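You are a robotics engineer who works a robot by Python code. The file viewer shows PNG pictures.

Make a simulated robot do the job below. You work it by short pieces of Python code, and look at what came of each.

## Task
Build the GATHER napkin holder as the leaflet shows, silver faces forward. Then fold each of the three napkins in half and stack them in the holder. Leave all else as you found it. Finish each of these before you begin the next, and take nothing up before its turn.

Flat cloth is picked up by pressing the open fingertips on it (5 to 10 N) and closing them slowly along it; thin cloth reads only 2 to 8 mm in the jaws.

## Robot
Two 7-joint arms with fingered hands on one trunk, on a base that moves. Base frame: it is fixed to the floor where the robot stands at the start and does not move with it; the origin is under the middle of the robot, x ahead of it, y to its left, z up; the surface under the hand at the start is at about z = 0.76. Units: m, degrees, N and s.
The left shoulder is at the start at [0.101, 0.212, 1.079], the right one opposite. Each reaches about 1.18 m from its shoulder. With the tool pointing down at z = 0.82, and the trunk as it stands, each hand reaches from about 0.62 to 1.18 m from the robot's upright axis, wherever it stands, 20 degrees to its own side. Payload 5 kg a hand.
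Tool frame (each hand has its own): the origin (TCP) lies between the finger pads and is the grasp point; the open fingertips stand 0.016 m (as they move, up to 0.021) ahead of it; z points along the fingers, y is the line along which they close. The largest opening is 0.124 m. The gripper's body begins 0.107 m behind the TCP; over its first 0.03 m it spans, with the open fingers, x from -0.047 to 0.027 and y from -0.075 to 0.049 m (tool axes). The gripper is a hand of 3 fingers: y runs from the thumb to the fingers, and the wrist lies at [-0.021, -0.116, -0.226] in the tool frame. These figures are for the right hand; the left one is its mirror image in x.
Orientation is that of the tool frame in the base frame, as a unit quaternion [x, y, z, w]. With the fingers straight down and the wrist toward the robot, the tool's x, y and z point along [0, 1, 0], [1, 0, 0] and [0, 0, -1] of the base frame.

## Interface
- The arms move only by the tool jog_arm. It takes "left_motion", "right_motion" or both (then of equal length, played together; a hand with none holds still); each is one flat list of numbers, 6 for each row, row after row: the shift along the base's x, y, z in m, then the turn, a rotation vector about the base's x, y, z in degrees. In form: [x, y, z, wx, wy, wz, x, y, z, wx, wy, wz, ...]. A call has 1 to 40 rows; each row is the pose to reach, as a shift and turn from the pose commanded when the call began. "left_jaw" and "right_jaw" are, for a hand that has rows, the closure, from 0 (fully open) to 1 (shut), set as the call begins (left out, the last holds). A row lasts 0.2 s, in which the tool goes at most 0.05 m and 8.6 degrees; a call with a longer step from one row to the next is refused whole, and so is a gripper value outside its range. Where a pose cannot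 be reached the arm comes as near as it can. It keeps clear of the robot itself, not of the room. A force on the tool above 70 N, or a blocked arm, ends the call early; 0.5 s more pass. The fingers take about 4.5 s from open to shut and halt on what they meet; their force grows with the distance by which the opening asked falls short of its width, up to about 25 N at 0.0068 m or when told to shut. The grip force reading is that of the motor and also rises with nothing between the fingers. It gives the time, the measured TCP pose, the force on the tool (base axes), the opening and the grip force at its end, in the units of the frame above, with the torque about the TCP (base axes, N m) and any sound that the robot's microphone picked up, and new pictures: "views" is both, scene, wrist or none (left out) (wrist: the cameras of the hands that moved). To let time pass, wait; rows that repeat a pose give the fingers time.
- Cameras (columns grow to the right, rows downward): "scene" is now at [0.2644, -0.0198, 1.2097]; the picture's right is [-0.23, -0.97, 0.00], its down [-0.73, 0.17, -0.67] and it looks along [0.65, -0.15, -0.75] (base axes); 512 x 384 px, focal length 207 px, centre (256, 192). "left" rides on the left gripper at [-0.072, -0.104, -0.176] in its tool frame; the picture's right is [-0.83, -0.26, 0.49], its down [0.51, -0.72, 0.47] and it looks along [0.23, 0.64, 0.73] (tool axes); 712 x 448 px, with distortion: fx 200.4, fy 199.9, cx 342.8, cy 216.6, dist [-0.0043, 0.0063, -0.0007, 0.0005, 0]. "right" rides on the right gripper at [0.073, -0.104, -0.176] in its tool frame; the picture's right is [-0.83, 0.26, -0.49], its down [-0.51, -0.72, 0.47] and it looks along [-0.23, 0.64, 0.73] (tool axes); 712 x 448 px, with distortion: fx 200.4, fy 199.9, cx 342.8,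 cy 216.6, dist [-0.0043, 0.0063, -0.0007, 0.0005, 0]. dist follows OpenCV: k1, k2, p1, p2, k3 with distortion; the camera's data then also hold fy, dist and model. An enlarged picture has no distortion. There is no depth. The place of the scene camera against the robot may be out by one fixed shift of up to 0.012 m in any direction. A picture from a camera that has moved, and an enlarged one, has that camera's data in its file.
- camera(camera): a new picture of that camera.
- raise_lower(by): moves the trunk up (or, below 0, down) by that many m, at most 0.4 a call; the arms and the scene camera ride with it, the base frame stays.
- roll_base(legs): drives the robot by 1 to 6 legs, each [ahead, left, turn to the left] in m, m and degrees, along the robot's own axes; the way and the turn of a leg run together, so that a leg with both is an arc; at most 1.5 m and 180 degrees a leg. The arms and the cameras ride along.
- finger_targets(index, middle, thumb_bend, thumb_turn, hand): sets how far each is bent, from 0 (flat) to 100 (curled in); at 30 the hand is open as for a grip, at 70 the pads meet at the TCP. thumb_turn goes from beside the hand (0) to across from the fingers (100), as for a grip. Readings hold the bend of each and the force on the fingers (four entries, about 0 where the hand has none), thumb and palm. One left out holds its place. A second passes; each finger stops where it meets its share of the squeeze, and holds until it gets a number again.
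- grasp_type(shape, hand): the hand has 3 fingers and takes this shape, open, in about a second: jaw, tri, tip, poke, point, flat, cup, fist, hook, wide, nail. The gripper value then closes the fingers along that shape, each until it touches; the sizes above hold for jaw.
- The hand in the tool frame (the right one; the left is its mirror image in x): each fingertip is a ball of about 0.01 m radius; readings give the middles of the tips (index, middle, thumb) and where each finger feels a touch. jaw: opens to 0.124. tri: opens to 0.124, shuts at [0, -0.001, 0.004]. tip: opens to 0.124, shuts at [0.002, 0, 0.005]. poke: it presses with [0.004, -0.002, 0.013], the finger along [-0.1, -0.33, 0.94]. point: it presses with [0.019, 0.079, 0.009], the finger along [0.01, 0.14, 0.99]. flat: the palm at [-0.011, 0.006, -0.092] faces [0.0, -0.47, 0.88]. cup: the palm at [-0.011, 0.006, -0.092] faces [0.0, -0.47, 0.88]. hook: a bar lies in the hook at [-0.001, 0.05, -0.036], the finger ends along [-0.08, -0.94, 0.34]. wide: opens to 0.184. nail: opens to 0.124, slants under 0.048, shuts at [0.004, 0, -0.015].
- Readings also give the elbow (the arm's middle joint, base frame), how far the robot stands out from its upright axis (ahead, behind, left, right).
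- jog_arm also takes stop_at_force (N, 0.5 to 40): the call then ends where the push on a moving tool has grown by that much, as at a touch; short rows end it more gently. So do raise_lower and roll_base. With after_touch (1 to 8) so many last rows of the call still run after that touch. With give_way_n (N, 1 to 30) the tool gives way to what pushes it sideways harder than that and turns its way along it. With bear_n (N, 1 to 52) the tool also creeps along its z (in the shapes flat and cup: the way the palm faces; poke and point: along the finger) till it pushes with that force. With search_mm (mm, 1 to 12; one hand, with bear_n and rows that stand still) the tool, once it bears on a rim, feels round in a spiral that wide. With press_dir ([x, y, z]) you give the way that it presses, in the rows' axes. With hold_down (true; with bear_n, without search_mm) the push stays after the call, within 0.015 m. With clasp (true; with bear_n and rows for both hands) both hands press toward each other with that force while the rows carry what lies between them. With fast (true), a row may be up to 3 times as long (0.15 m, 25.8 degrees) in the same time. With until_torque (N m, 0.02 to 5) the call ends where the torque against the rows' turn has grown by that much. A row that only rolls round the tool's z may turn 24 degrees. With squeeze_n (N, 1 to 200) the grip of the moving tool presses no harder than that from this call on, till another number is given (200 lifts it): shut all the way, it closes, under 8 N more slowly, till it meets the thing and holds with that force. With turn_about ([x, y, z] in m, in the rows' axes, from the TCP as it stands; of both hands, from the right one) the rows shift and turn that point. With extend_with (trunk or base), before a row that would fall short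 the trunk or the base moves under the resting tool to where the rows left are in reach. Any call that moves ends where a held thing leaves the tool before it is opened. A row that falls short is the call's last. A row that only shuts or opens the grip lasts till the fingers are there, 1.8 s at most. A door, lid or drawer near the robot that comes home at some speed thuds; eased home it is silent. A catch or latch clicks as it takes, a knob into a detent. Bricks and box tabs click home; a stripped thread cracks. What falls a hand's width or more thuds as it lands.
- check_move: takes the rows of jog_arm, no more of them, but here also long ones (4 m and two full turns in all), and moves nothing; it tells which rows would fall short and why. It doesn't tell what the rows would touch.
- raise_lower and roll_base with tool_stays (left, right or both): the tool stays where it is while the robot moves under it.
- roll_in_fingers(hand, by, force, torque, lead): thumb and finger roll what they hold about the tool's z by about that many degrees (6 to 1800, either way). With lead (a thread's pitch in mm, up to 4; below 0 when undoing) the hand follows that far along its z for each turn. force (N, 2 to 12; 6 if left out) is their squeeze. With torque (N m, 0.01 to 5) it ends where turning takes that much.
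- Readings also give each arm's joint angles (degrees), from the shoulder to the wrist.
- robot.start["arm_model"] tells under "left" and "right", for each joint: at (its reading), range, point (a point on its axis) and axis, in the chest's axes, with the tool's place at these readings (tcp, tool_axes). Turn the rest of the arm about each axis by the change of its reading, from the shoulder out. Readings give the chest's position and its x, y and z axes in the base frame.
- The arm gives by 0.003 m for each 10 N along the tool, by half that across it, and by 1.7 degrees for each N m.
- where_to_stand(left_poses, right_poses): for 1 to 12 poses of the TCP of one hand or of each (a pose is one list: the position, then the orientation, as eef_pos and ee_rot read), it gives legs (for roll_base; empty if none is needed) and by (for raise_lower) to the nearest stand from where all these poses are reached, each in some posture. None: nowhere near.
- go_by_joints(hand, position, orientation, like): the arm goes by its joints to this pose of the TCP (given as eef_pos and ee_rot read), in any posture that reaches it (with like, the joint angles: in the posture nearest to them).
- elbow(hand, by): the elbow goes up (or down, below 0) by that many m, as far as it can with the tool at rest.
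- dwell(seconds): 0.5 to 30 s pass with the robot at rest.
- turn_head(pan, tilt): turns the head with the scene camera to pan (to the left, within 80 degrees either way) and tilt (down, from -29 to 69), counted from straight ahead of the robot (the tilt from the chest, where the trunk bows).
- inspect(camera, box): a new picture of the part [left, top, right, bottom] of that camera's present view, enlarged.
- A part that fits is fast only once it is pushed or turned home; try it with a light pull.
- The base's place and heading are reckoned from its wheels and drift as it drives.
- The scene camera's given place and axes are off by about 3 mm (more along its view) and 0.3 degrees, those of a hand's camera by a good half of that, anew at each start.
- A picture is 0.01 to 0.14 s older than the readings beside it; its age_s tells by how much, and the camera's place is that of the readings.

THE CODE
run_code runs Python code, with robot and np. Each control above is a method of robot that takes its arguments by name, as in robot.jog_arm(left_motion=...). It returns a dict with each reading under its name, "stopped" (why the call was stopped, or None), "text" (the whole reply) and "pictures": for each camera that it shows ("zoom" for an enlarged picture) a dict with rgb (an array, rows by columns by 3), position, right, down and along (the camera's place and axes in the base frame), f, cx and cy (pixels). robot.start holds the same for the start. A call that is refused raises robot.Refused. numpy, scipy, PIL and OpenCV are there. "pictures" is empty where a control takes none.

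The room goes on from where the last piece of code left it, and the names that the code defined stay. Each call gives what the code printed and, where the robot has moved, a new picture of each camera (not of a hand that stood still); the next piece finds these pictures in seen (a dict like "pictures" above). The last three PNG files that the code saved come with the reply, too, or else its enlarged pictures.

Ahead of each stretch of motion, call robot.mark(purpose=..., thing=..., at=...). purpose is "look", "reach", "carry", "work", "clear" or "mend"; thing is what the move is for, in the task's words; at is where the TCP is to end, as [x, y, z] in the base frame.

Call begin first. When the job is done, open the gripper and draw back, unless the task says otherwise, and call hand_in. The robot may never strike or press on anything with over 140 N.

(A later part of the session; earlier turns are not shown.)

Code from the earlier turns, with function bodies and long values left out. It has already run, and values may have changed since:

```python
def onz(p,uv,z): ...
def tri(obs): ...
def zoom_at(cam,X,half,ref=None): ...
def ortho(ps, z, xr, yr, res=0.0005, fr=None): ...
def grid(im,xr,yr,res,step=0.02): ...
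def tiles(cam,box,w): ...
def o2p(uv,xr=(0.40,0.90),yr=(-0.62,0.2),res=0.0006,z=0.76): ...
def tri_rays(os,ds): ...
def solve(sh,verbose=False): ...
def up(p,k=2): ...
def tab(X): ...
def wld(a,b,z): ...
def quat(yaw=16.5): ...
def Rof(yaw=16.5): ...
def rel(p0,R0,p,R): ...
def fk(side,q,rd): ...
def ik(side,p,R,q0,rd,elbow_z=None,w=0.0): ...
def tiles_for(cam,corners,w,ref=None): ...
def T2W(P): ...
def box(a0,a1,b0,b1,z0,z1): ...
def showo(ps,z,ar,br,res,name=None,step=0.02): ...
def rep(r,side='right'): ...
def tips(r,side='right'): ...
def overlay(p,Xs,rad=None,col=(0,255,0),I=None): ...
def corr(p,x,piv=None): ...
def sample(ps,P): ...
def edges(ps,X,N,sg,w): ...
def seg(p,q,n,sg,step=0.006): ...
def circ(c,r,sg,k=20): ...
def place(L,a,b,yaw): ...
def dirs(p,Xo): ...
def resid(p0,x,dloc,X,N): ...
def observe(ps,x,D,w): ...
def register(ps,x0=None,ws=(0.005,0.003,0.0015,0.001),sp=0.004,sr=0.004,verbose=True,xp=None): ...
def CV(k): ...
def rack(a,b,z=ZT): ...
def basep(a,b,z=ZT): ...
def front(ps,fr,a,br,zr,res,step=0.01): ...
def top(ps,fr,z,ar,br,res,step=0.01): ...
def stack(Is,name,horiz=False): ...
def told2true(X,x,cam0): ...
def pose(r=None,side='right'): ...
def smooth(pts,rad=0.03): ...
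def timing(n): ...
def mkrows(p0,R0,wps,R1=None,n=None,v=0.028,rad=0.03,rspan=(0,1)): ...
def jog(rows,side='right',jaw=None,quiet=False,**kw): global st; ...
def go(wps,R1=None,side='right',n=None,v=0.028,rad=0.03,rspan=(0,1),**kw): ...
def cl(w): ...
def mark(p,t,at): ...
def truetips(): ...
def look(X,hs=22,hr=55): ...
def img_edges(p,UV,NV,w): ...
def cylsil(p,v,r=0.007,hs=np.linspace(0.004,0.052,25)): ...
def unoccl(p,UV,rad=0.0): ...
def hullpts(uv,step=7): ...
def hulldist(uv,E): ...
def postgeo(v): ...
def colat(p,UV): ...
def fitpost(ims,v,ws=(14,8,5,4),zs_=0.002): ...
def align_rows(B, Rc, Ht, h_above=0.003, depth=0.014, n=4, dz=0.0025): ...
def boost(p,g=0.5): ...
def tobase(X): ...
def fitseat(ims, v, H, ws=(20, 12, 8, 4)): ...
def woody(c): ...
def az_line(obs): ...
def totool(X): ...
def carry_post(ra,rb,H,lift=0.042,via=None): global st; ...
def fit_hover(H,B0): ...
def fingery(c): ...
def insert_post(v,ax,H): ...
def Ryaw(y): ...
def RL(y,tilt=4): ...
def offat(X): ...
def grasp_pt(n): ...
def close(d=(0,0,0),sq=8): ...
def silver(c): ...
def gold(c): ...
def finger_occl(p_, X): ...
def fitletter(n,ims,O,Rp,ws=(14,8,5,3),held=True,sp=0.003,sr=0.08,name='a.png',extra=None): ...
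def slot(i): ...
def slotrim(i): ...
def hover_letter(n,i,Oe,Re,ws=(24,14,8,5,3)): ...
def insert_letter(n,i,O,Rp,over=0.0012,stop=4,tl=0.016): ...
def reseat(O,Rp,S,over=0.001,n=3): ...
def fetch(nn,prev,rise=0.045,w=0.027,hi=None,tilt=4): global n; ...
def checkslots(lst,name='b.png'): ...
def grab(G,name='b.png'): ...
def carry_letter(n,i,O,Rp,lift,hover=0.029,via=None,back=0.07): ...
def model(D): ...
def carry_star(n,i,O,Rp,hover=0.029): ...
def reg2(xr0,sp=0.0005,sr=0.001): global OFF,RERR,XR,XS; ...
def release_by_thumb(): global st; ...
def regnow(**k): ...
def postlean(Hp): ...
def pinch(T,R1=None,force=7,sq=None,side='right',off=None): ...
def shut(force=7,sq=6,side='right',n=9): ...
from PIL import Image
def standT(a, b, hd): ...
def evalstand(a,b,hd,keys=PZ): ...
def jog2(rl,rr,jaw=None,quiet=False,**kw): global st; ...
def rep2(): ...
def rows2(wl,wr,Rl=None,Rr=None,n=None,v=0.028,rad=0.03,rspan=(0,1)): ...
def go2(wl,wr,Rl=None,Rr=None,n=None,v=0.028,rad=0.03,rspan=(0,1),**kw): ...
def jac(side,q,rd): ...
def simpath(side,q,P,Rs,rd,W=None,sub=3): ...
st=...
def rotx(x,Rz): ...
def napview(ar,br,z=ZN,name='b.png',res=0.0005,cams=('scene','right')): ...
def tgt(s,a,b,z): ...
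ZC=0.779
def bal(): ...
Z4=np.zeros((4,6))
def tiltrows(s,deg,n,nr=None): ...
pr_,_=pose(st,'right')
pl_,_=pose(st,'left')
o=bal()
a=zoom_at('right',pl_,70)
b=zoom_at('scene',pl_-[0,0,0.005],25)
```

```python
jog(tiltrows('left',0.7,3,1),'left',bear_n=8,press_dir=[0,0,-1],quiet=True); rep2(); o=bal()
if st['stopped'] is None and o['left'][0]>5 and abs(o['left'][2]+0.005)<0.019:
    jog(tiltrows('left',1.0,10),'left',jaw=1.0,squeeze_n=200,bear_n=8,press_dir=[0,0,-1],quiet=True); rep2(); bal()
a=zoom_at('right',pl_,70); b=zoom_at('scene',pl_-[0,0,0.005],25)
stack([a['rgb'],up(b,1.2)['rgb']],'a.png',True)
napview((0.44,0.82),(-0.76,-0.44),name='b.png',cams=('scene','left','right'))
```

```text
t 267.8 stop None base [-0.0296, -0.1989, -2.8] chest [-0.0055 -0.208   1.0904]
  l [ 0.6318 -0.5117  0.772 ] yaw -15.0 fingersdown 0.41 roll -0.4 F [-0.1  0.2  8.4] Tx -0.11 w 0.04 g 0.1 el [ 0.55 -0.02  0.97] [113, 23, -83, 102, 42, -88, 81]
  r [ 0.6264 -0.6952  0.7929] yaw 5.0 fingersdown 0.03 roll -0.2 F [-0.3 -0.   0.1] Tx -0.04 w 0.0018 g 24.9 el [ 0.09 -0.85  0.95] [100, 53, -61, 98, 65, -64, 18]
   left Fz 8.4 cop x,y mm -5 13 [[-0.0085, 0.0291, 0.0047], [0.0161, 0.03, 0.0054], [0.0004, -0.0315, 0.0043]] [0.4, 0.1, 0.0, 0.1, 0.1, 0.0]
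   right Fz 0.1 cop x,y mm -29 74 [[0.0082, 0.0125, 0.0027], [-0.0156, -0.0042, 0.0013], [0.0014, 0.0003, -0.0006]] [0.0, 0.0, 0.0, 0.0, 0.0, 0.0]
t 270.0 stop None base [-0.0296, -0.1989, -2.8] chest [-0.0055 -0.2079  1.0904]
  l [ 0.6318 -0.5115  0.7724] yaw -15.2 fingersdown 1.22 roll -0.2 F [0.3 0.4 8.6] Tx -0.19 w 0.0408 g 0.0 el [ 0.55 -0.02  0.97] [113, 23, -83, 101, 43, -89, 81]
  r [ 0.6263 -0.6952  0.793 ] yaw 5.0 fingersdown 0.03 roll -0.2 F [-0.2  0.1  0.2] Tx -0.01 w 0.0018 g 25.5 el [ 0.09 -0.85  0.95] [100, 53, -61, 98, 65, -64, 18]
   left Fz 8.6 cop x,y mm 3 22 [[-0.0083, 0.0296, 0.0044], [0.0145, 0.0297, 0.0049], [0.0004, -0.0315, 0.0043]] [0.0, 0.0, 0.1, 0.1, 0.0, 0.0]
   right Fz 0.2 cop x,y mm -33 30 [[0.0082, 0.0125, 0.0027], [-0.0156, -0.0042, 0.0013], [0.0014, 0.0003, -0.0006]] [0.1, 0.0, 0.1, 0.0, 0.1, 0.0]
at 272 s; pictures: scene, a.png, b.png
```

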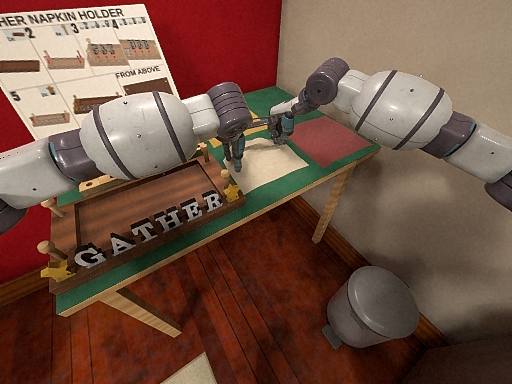

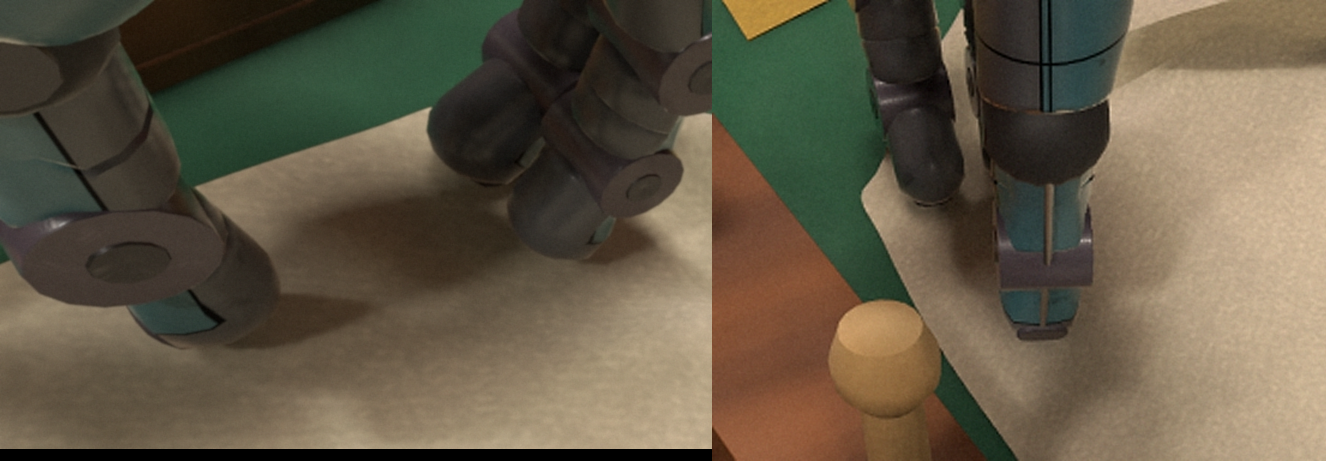

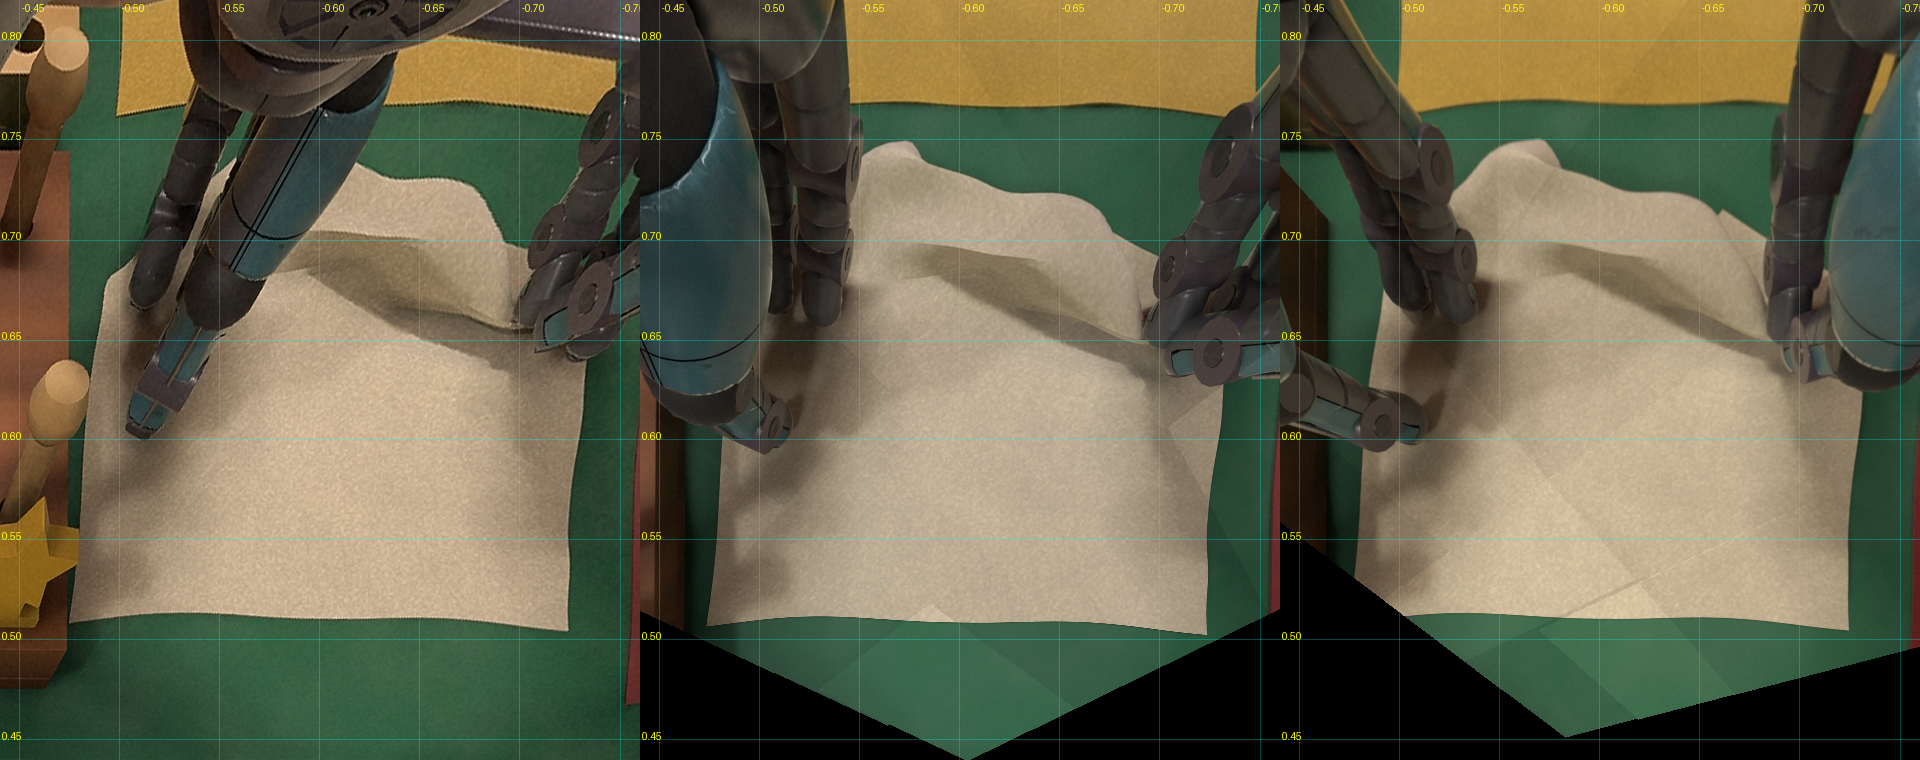

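```python
mark('mend','cream napkin',pl_)
jog(tiltrows('left',-0.9,4,1),'left',jaw=cl(0.046),bear_n=8,press_dir=[0,0,-1],quiet=True); rep2(); o=bal()
```

```text
t 273.1 stop None base [-0.0296, -0.1989, -2.8] chest [-0.0058 -0.2079  1.0904]
  l [ 0.6305 -0.5117  0.7722] yaw -15.2 fingersdown 0.57 roll -0.4 F [-3.1  0.7  8.6] Tx -0.1 w 0.0465 g 0.0 el [ 0.55 -0.02  0.97] [113, 23, -83, 102, 42, -88, 81]
  r [ 0.6262 -0.6953  0.7931] yaw 5.0 fingersdown 0.03 roll -0.2 F [-0.1 -0.1  0.1] Tx 0.0 w 0.0018 g 24.6 el [ 0.09 -0.85  0.95] [100, 53, -61, 98, 65, -64, 18]
   left Fz 8.6 cop x,y mm -3 12 [[-0.0081, 0.0327, 0.005], [0.0152, 0.0327, 0.0054], [-0.0002, -0.0331, 0.0041]] [0.2, 0.0, 0.0, 0.1, 0.0, 0.0]
   right Fz 0.1 cop x,y mm -19 -7 [[0.0082, 0.0125, 0.0027], [-0.0156, -0.0042, 0.0013], [0.0014, 0.0003, -0.0006]] [0.1, 0.0, 0.0, 0.0, 0.0, 0.0]
at 273 s; pictures: scene, left
```

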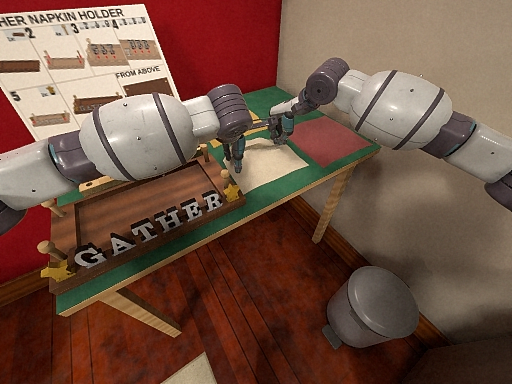

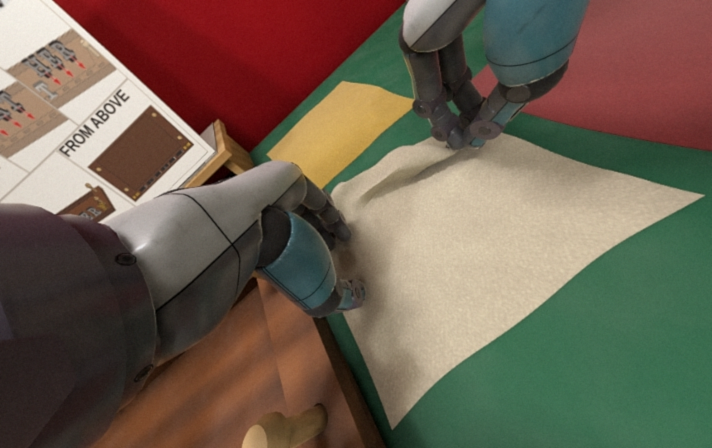

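```python
mark('work','cream napkin',pl_)
jog(tiltrows('left',0.6,10),'left',jaw=1.0,bear_n=8,press_dir=[0,0,-1],quiet=True); rep2(); bal()
def lookpinch(s):
    p,_=pose(st,s)
    a=zoom_at('right' if s=='left' else 'left',p,70); b=zoom_at('scene',p-[0,0,0.005],25)
    stack([a['rgb'],up(b,1.2)['rgb']],'a.png',True)
lookpinch('left')
napview((0.44,0.82),(-0.76,-0.44),name='b.png',cams=('scene','left','right'))
```

```text
t 275.6 stop None base [-0.0296, -0.1989, -2.8] chest [-0.0054 -0.2079  1.0903]
  l [ 0.6328 -0.5115  0.7725] yaw -15.0 fingersdown 0.73 roll -0.4 F [1.6 0.2 7.1] Tx -0.26 w 0.0065 g 17.5 el [ 0.55 -0.02  0.97] [113, 23, -83, 102, 42, -88, 81]
  r [ 0.6265 -0.6954  0.7927] yaw 5.0 fingersdown 0.03 roll -0.2 F [-0.2 -0.   0.1] Tx -0.01 w 0.0018 g 24.7 el [ 0.09 -0.85  0.95] [100, 53, -61, 98, 65, -64, 18]
   left Fz 7.1 cop x,y mm -32 37 [[-0.0097, 0.0303, 0.0054], [0.0152, 0.0116, 0.0048], [-0.0001, -0.0053, 0.0035]] [0.6, 0.0, 0.0, 0.0, 0.0, 0.0]
   right Fz 0.1 cop x,y mm -26 11 [[0.0082, 0.0125, 0.0027], [-0.0156, -0.0042, 0.0013], [0.0014, 0.0003, -0.0006]] [0.1, 0.0, 0.0, 0.0, 0.0, 0.0]
at 276 s; pictures: scene, left, a.png, b.png
```

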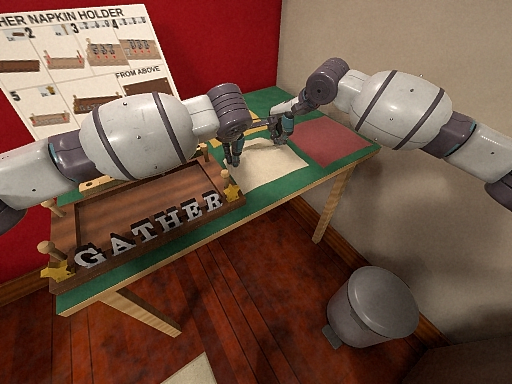

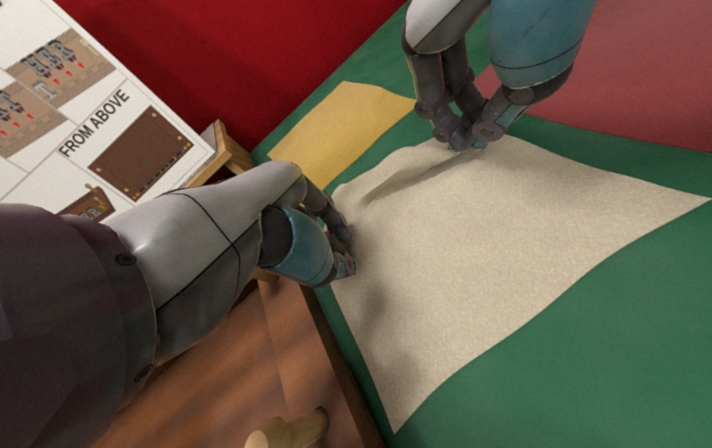

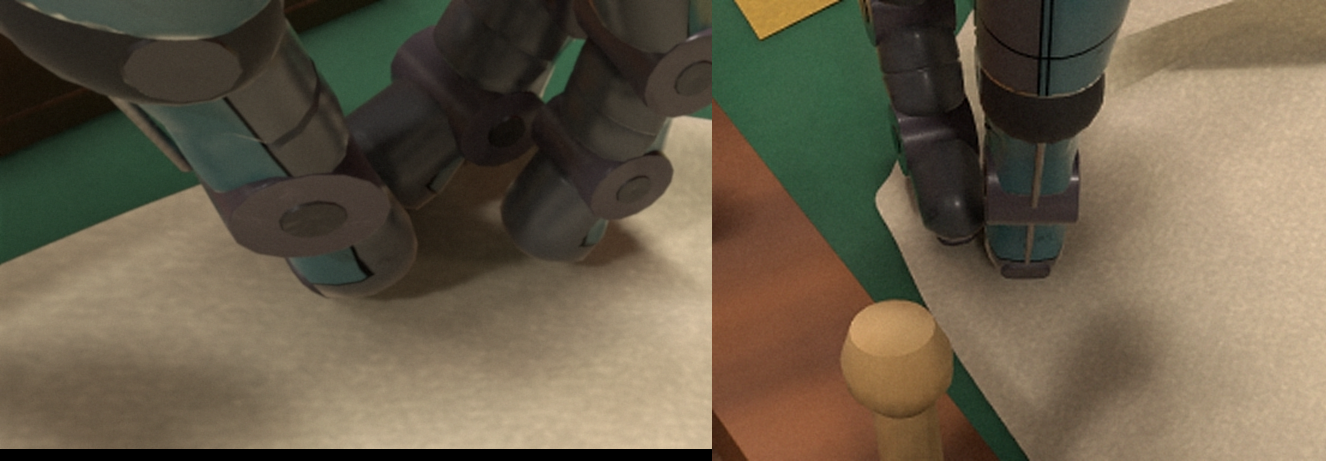

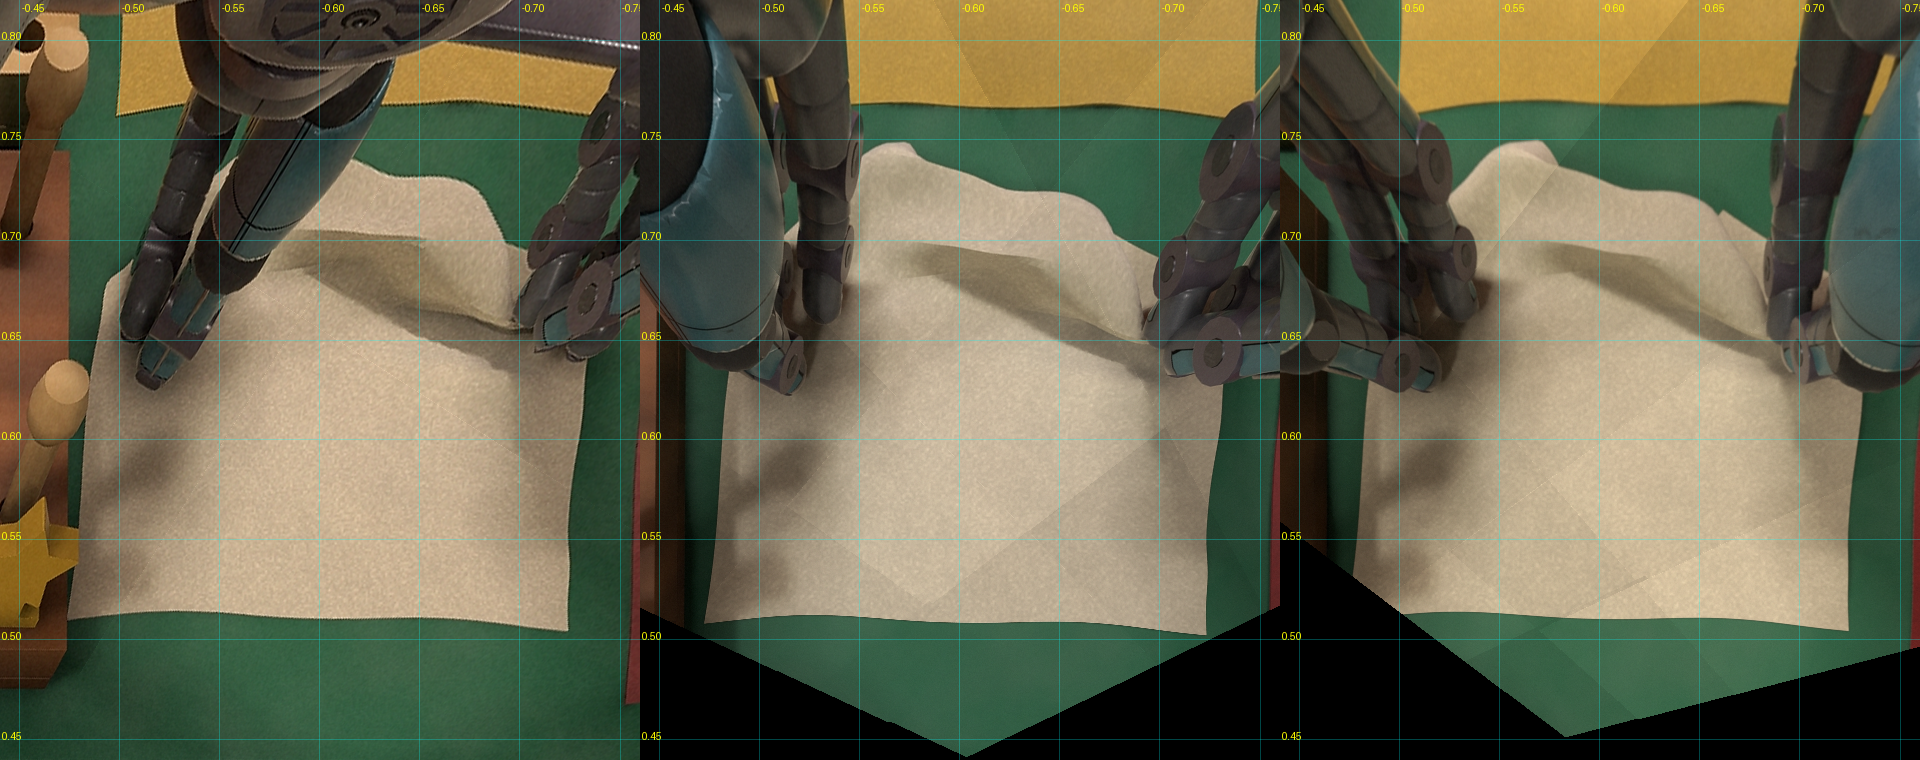

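```python
jog(tiltrows('left',-1.0,6,3),'left',bear_n=4,press_dir=[0,0,-1],quiet=True); rep2(); bal()
lookpinch('left')
```

```text
t 276.3 stop stopped in row 1 (left hand): the held thing left the tool; the commanded pose is now the measured one base [-0.0296, -0.1989, -2.8] chest [-0.0048 -0.2081  1.0902]
  l [ 0.6333 -0.511   0.7712] yaw -15.0 fingersdown 0.98 roll -0.3 F [-0.2  0.9  0.3] Tx -0.03 w 0.0053 g 25.2 el [ 0.55 -0.02  0.97] [112, 23, -83, 102, 42, -88, 81]
  r [ 0.6268 -0.6954  0.7923] yaw 5.0 fingersdown 0.03 roll -0.2 F [-0.2  0.2  0.2] Tx -0.01 w 0.0018 g 25.3 el [ 0.09 -0.85  0.95] [100, 53, -61, 98, 65, -64, 18]
    stopped in row 1 (left hand) the held thing left the tool; the commanded pose is now the measured one
   left Fz 0.3 cop x,y mm -239 53 [[-0.0081, 0.021, 0.0028], [0.0165, 0.0059, 0.0022], [-0.0013, 0.0079, -0.0021]] [0.1, 0.0, 0.0, 0.0, 0.1, 0.0]
   right Fz 0.2 cop x,y mm -70 15 [[0.0082, 0.0125, 0.0027], [-0.0156, -0.0042, 0.0013], [0.0014, 0.0003, -0.0006]] [0.0, 0.0, 0.1, 0.0, 0.0, 0.0]
at 276 s; pictures: scene, a.png
```

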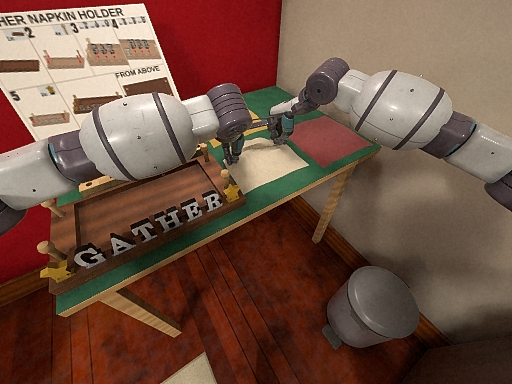

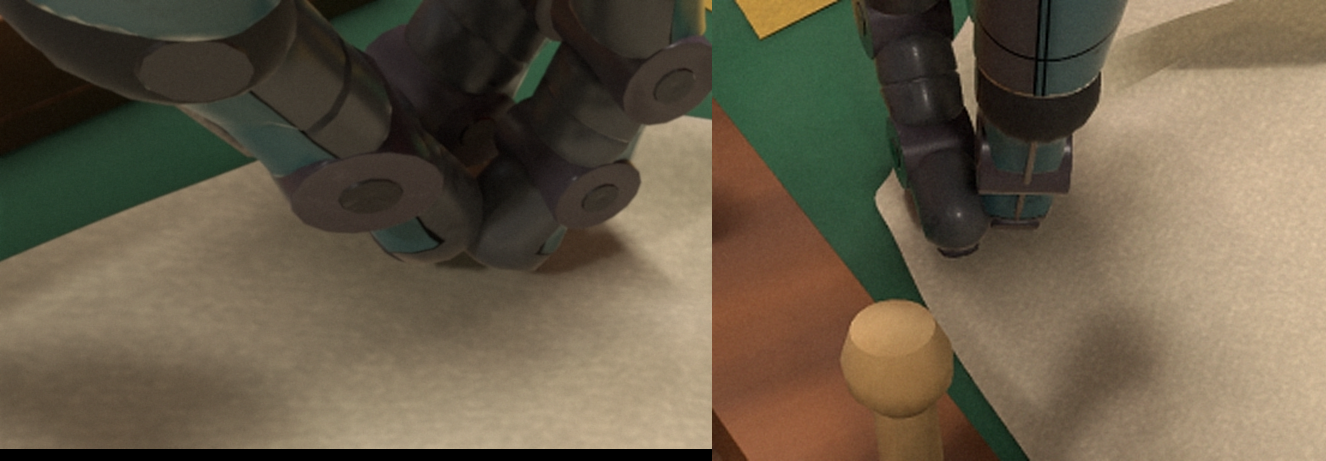

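```python
tl=tgt('left',0.633,-0.524,ZC+0.002)
pl_,Ql_=pose(st,'left')
mark('mend','cream napkin',tl)
rows=mkrows(pl_,Ql_,[pl_+[0,0,0.014]],None,3)
r2=mkrows(pl_,Ql_,[tl+[0,0,0.010]],RL(-12,0.4),1)[-1]
rows=np.r_[rows,[rows[-1]+(r2-rows[-1])*u for u in np.linspace(0,1,10)[1:]]]
rows=np.r_[rows,[r2-[0,0,z,0,0,0] for z in (0.003,0.007,0.010)]]
jog(rows,'left',jaw=cl(0.08),quiet=True); rep2(); bal()
if st['stopped'] is None:
    jog(Z4,'left',bear_n=6,press_dir=[0,0,-1],quiet=True); rep2(); bal()
lookpinch('left')
```

```text
t 279.6 stop None base [-0.0296, -0.1989, -2.8] chest [-0.0048 -0.2082  1.0903]
  l [ 0.6303 -0.5201  0.774 ] yaw -12.3 fingersdown -0.41 roll 0.1 F [0.1 0.3 0.1] Tx 0.0 w 0.0798 g 0.1 el [ 0.55 -0.03  0.97] [112, 21, -82, 101, 40, -91, 84]
  r [ 0.6269 -0.6955  0.7922] yaw 5.0 fingersdown 0.03 roll -0.2 F [-0.1  0.   0.1] Tx -0.01 w 0.0018 g 25.1 el [ 0.09 -0.85  0.95] [100, 53, -61, 98, 65, -64, 18]
   left Fz 0.1 cop x,y mm -120 -9 [[-0.0091, 0.0489, 0.0051], [0.0149, 0.0491, 0.0049], [-0.0002, -0.0508, 0.0034]] [0.0, 0.1, 0.0, 0.1, 0.0, 0.1]
   right Fz 0.1 cop x,y mm -52 22 [[0.0082, 0.0125, 0.0027], [-0.0156, -0.0042, 0.0013], [0.0014, 0.0003, -0.0006]] [0.0, 0.0, 0.1, 0.0, 0.1, 0.0]
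t 280.9 stop None base [-0.0296, -0.1989, -2.8] chest [-0.0052 -0.2081  1.0903]
  l [ 0.6306 -0.5204  0.7718] yaw -12.4 fingersdown -0.25 roll 0.1 F [-0.5  0.3  5.5] Tx -0.02 w 0.0795 g 0.0 el [ 0.55 -0.03  0.97] [112, 21, -82, 101, 40, -91, 84]
  r [ 0.6265 -0.6954  0.7924] yaw 5.0 fingersdown 0.03 roll -0.2 F [-0.1  0.   0.2] Tx 0.01 w 0.0018 g 25.3 el [ 0.09 -0.85  0.95] [100, 53, -61, 98, 65, -64, 18]
   left Fz 5.5 cop x,y mm -13 3 [[-0.0091, 0.0489, 0.0051], [0.0153, 0.0492, 0.0053], [-0.0004, -0.0506, 0.0029]] [0.0, 0.0, 0.1, 0.1, 0.0, 0.1]
   right Fz 0.2 cop x,y mm -37 -15 [[0.0082, 0.0125, 0.0027], [-0.0156, -0.0042, 0.0013], [0.0014, 0.0003, -0.0006]] [0.0, 0.0, 0.1, 0.1, 0.0, 0.1]
at 281 s; pictures: scene, left, a.png
```

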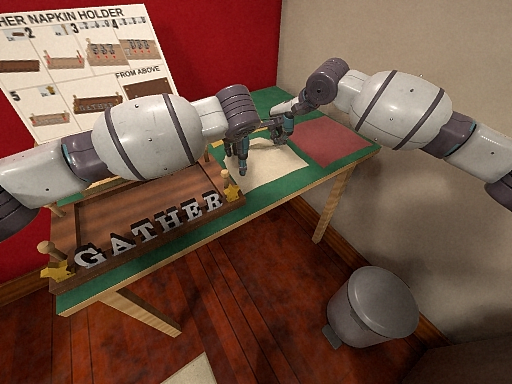

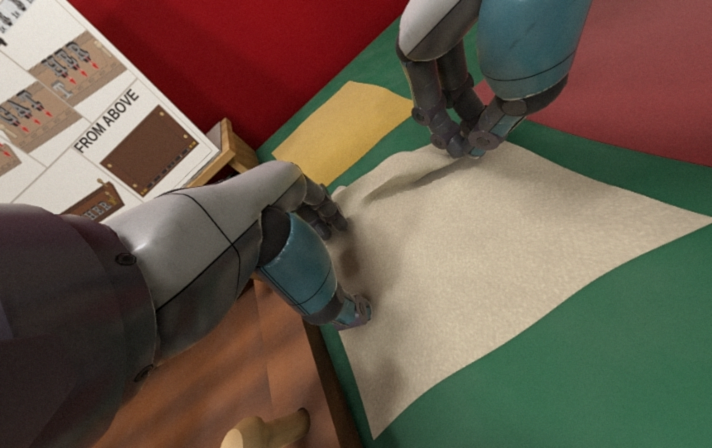

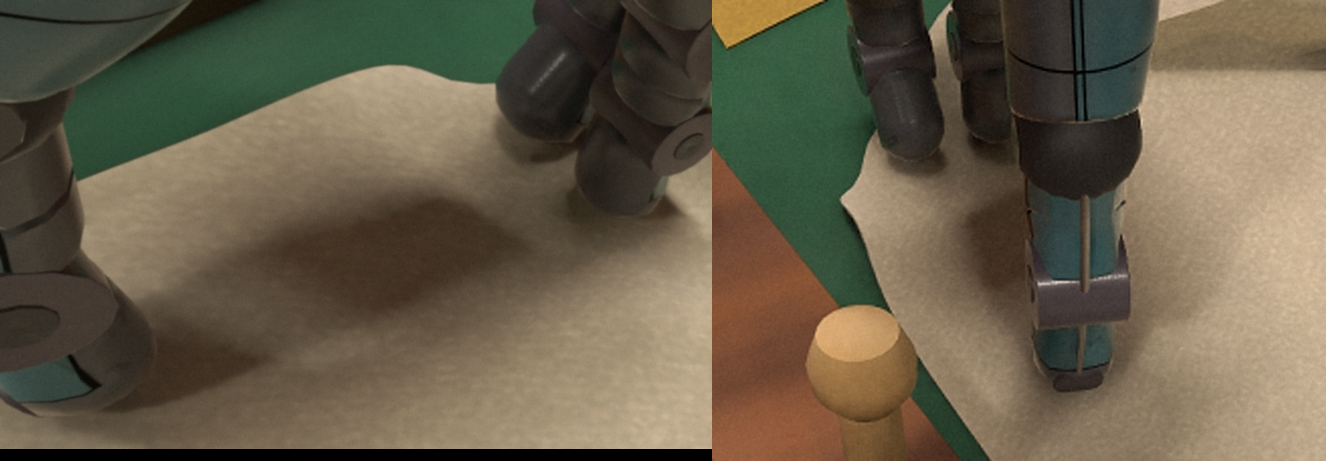

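```python
mark('work','cream napkin',tl)
jog(tiltrows('left',0.4,8),'left',jaw=cl(0.04),bear_n=6,press_dir=[0,0,-1],quiet=True); rep2(); bal()
lookpinch('left')
napview((0.44,0.82),(-0.76,-0.44),name='b.png',cams=('scene','left','right'))
```

```text
t 282.9 stop stopped in row 3 (left hand): the held thing left the tool; the commanded pose is now the measured one base [-0.0295, -0.1989, -2.8] chest [-0.0047 -0.208   1.0902]
  l [ 0.6319 -0.5202  0.772 ] yaw -12.2 fingersdown -0.41 roll 0.1 F [ 3.4 -0.5  5.9] Tx 0.17 w 0.0395 g 0.0 el [ 0.55 -0.03  0.97] [112, 21, -82, 101, 40, -91, 84]
  r [ 0.627  -0.6954  0.7921] yaw 5.0 fingersdown 0.03 roll -0.2 F [ 0.1 -0.1  0.2] Tx 0.03 w 0.0018 g 25.0 el [ 0.09 -0.85  0.95] [100, 53, -61, 98, 65, -64, 18]
    stopped in row 3 (left hand) the held thing left the tool; the commanded pose is now the measured one
   left Fz 5.9 cop x,y mm -22 -29 [[-0.0087, 0.0327, 0.0052], [0.0168, 0.0297, 0.0051], [-0.0002, -0.0283, 0.0038]] [0.1, 0.1, 0.0, 0.0, 5.5, 0.1]
   right Fz 0.2 cop x,y mm 22 -56 [[0.0082, 0.0125, 0.0027], [-0.0156, -0.0042, 0.0013], [0.0014, 0.0003, -0.0006]] [0.0, 0.1, 0.0, 0.0, 0.0, 0.0]
at 283 s; pictures: scene, left, a.png, b.png
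```

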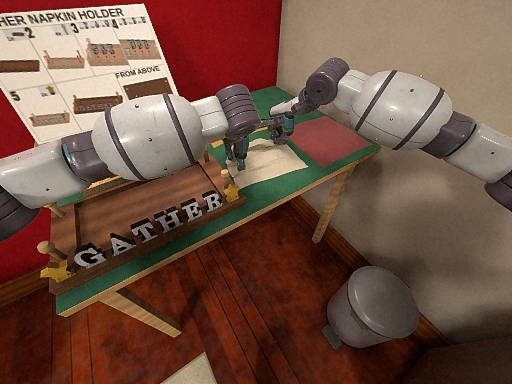

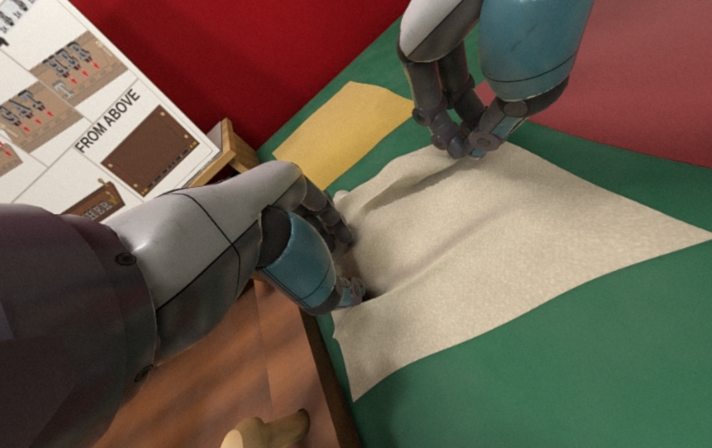

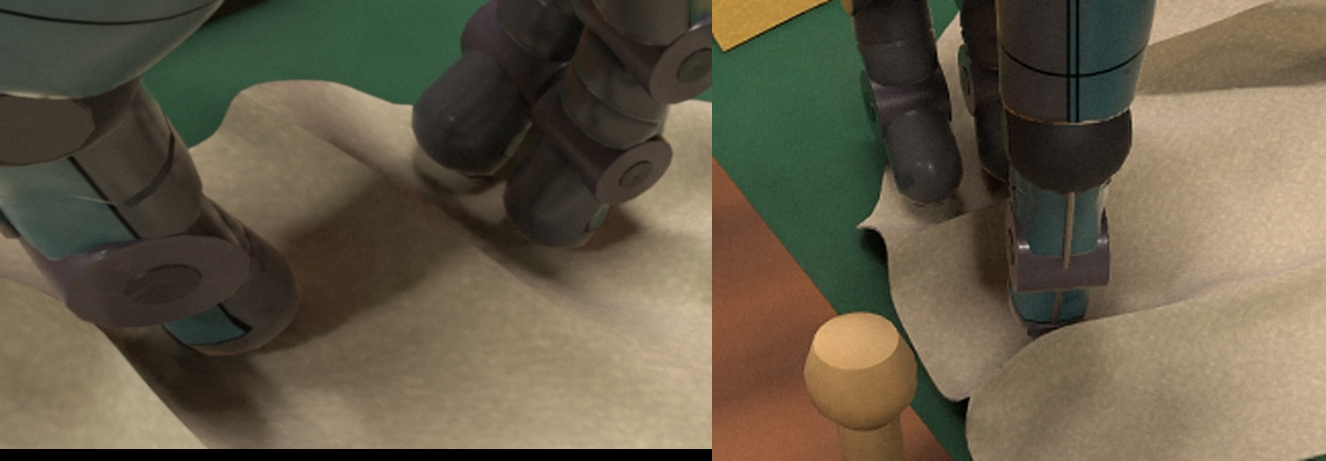

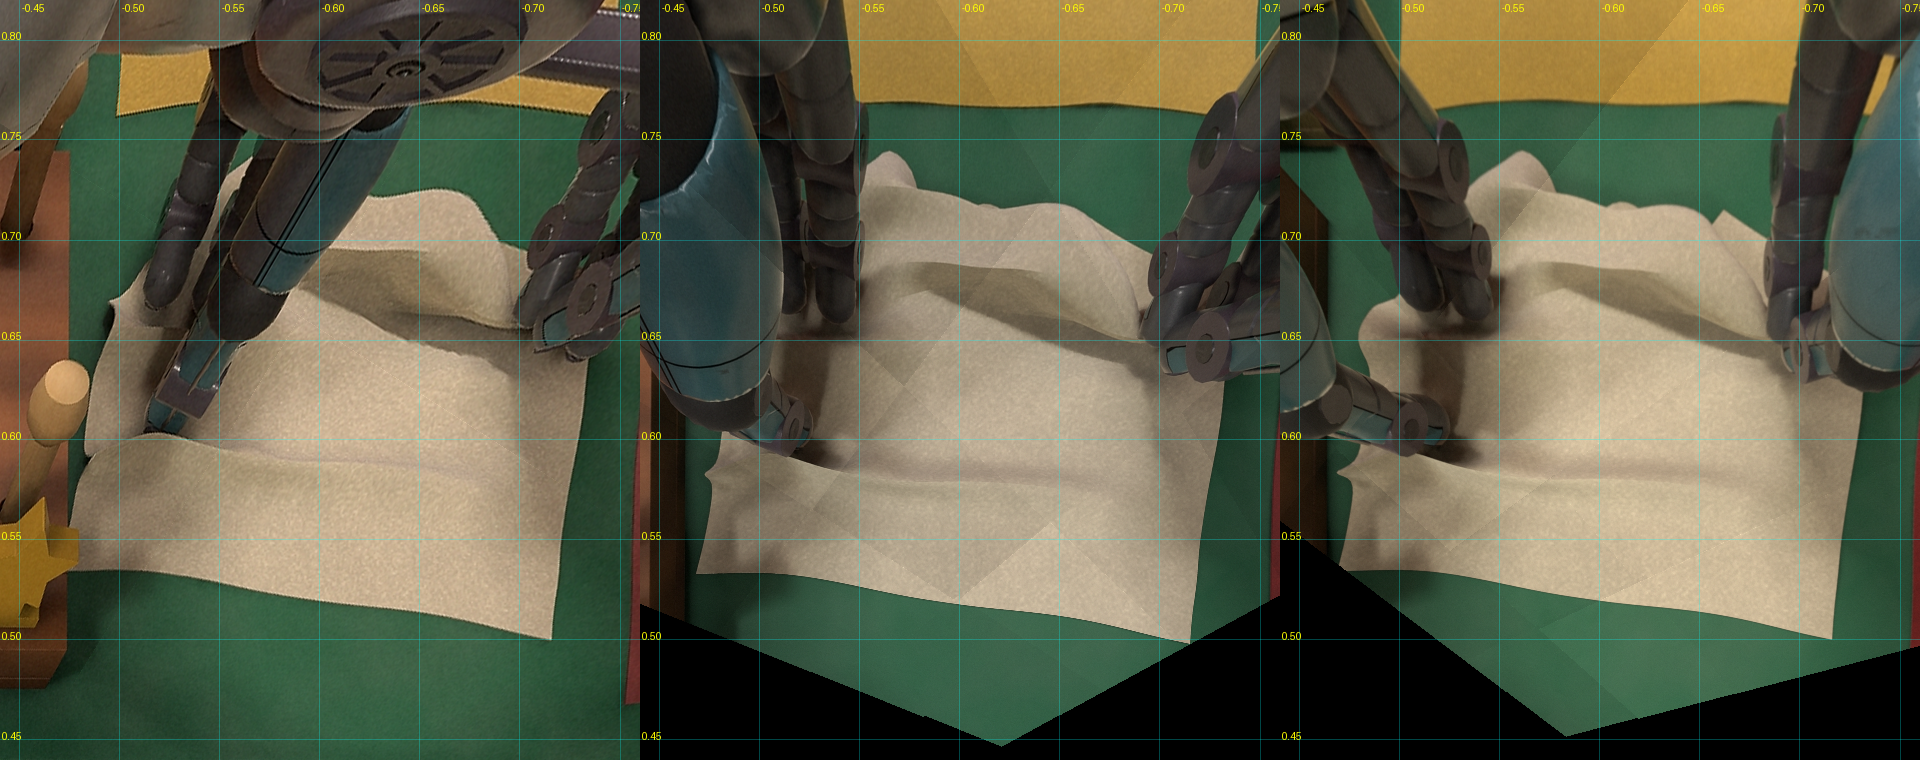

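```python
print(st.get('left_touch'))
pl_,Ql_=pose(st,'left'); pr_,Qr_=pose(st,'right')
tt=pl_+Ql_.apply(st['left_fingertips'][2]); ti=pl_+Ql_.apply(st['left_fingertips'][0])
rt=pr_+Qr_.apply(st['right_fingertips'][2])
A1_=zoom_at('right',tt+[0,0,0.008],40); A2_=zoom_at('right',ti+[0,0,0.008],40); A3_=zoom_at('left',rt+[0,0,0.005],40); A4_=zoom_at('left',pl_-[0,0,0.01],60)
I1=overlay(A1_,[tt],0.01); I2=overlay(A2_,[ti],0.01); I3=overlay(A3_,[rt,pr_+Qr_.apply(st['right_fingertips'][0])],0.01)
Image.fromarray(np.concatenate([np.concatenate([np.asarray(I1)[:445],np.asarray(I2)[:445]],1),np.concatenate([np.asarray(I3)[:445],A4_['rgb'][:445]],1)],0)).point(lambda v:min(255,int(255*(v/255)**0.7))).save('a.png')
```

```text
[None, None, [-0.0049, -0.0319, 0.0164]]
at 283 s; pictures: a.png
```

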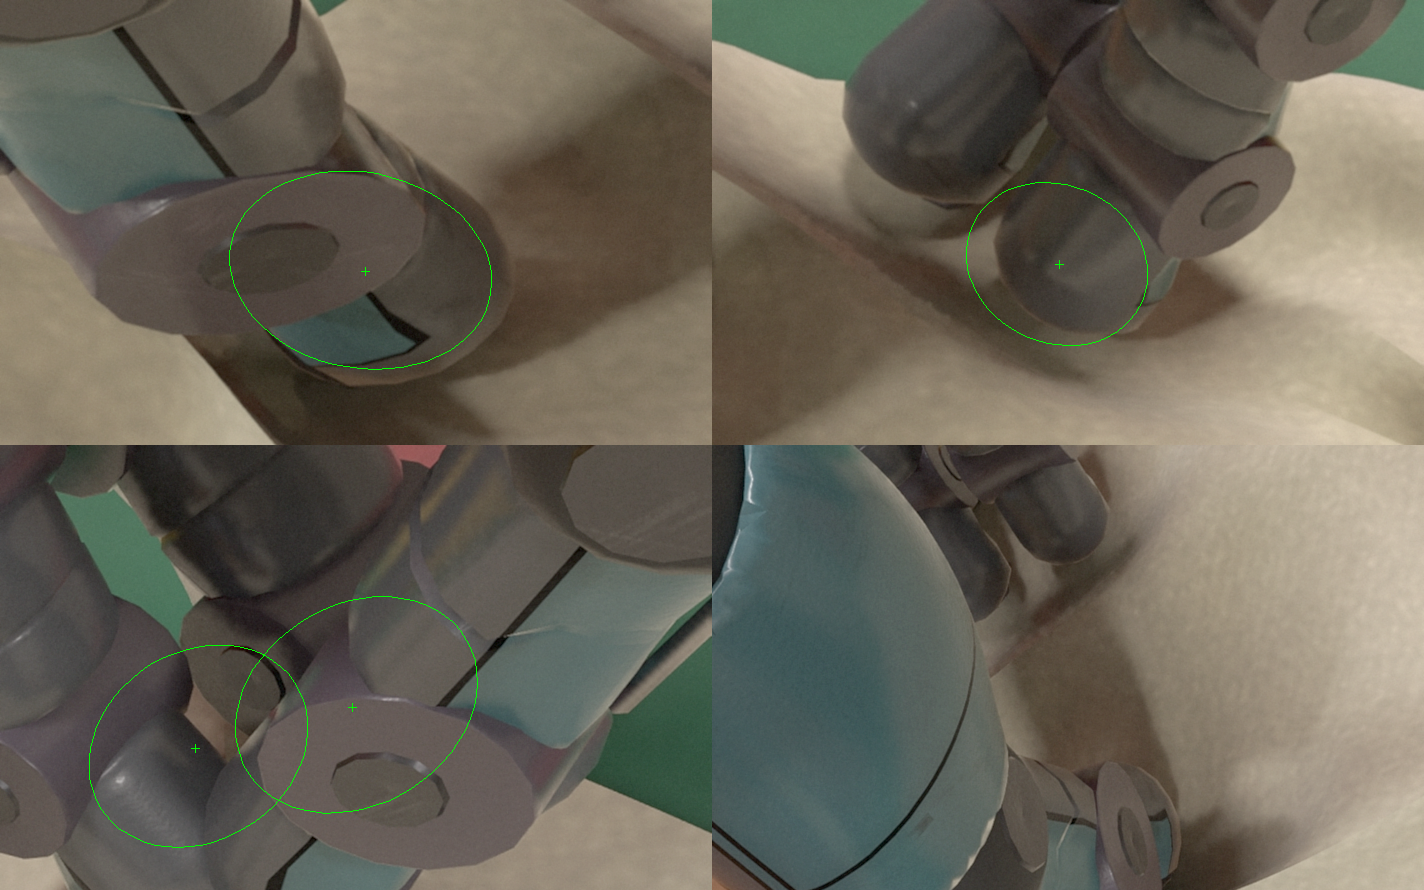

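```python
jog(tiltrows('left',0.6,3,1),'left',jaw=cl(0.045),bear_n=5,press_dir=[0,0,-1],quiet=True); rep2(); o=bal()
if st['stopped'] is None:
    jog(tiltrows('left',1.0,10),'left',jaw=1.0,bear_n=5,press_dir=[0,0,-1],quiet=True); rep2(); bal()
lookpinch('left')
napview((0.44,0.82),(-0.76,-0.44),name='b.png',cams=('scene','left','right'))
```

```text
t 284.3 stop None base [-0.0296, -0.1988, -2.8] chest [-0.0053 -0.208   1.0903]
  l [ 0.6298 -0.5198  0.772 ] yaw -12.2 fingersdown 0.24 roll 0.1 F [-0.7  0.8  3.1] Tx 0.15 w 0.046 g 11.8 el [ 0.55 -0.03  0.97] [112, 21, -82, 101, 40, -91, 84]
  r [ 0.6265 -0.6953  0.7927] yaw 5.0 fingersdown 0.03 roll -0.2 F [-0.1  0.   0.1] Tx -0.02 w 0.0018 g 25.2 el [ 0.09 -0.85  0.95] [100, 53, -61, 98, 65, -64, 18]
   left Fz 3.1 cop x,y mm -38 -48 [[-0.0085, 0.0298, 0.0047], [0.0156, 0.0313, 0.0043], [-0.0001, -0.0357, 0.0042]] [0.3, 0.0, 0.0, 0.0, 2.4, 0.0]
   right Fz 0.1 cop x,y mm -15 37 [[0.0082, 0.0125, 0.0027], [-0.0156, -0.0042, 0.0013], [0.0014, 0.0003, -0.0006]] [0.0, 0.1, 0.0, 0.0, 0.1, 0.1]
t 285.2 stop stopped in row 2 (left hand): the held thing left the tool; the commanded pose is now the measured one base [-0.0296, -0.1989, -2.8] chest [-0.0053 -0.2081  1.0904]
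  l [ 0.6302 -0.5201  0.7722] yaw -12.2 fingersdown 0.08 roll 0.1 F [0.  0.4 5.9] Tx 0.13 w 0.0187 g 0.0 el [ 0.55 -0.03  0.97] [112, 21, -82, 101, 40, -91, 84]
  r [ 0.6264 -0.6953  0.7928] yaw 5.0 fingersdown 0.03 roll -0.2 F [-0.1  0.   0.2] Tx 0.02 w 0.0018 g 24.9 el [ 0.09 -0.85  0.95] [100, 53, -61, 98, 65, -64, 18]
    stopped in row 2 (left hand) the held thing left the tool; the commanded pose is now the measured one
   left Fz 5.9 cop x,y mm -17 -22 [[-0.0076, 0.02, 0.0054], [0.0164, 0.0209, 0.0041], [0.0008, -0.0188, 0.0042]] [0.9, 0.0, 0.0, 0.0, 3.7, 0.1]
   right Fz 0.2 cop x,y mm -30 -33 [[0.0082, 0.0125, 0.0027], [-0.0156, -0.0042, 0.0013], [0.0014, 0.0003, -0.0006]] [0.2, 0.0, 0.0, 0.0, 0.0, 0.0]
at 285 s; pictures: scene, left, a.png, b.png
```

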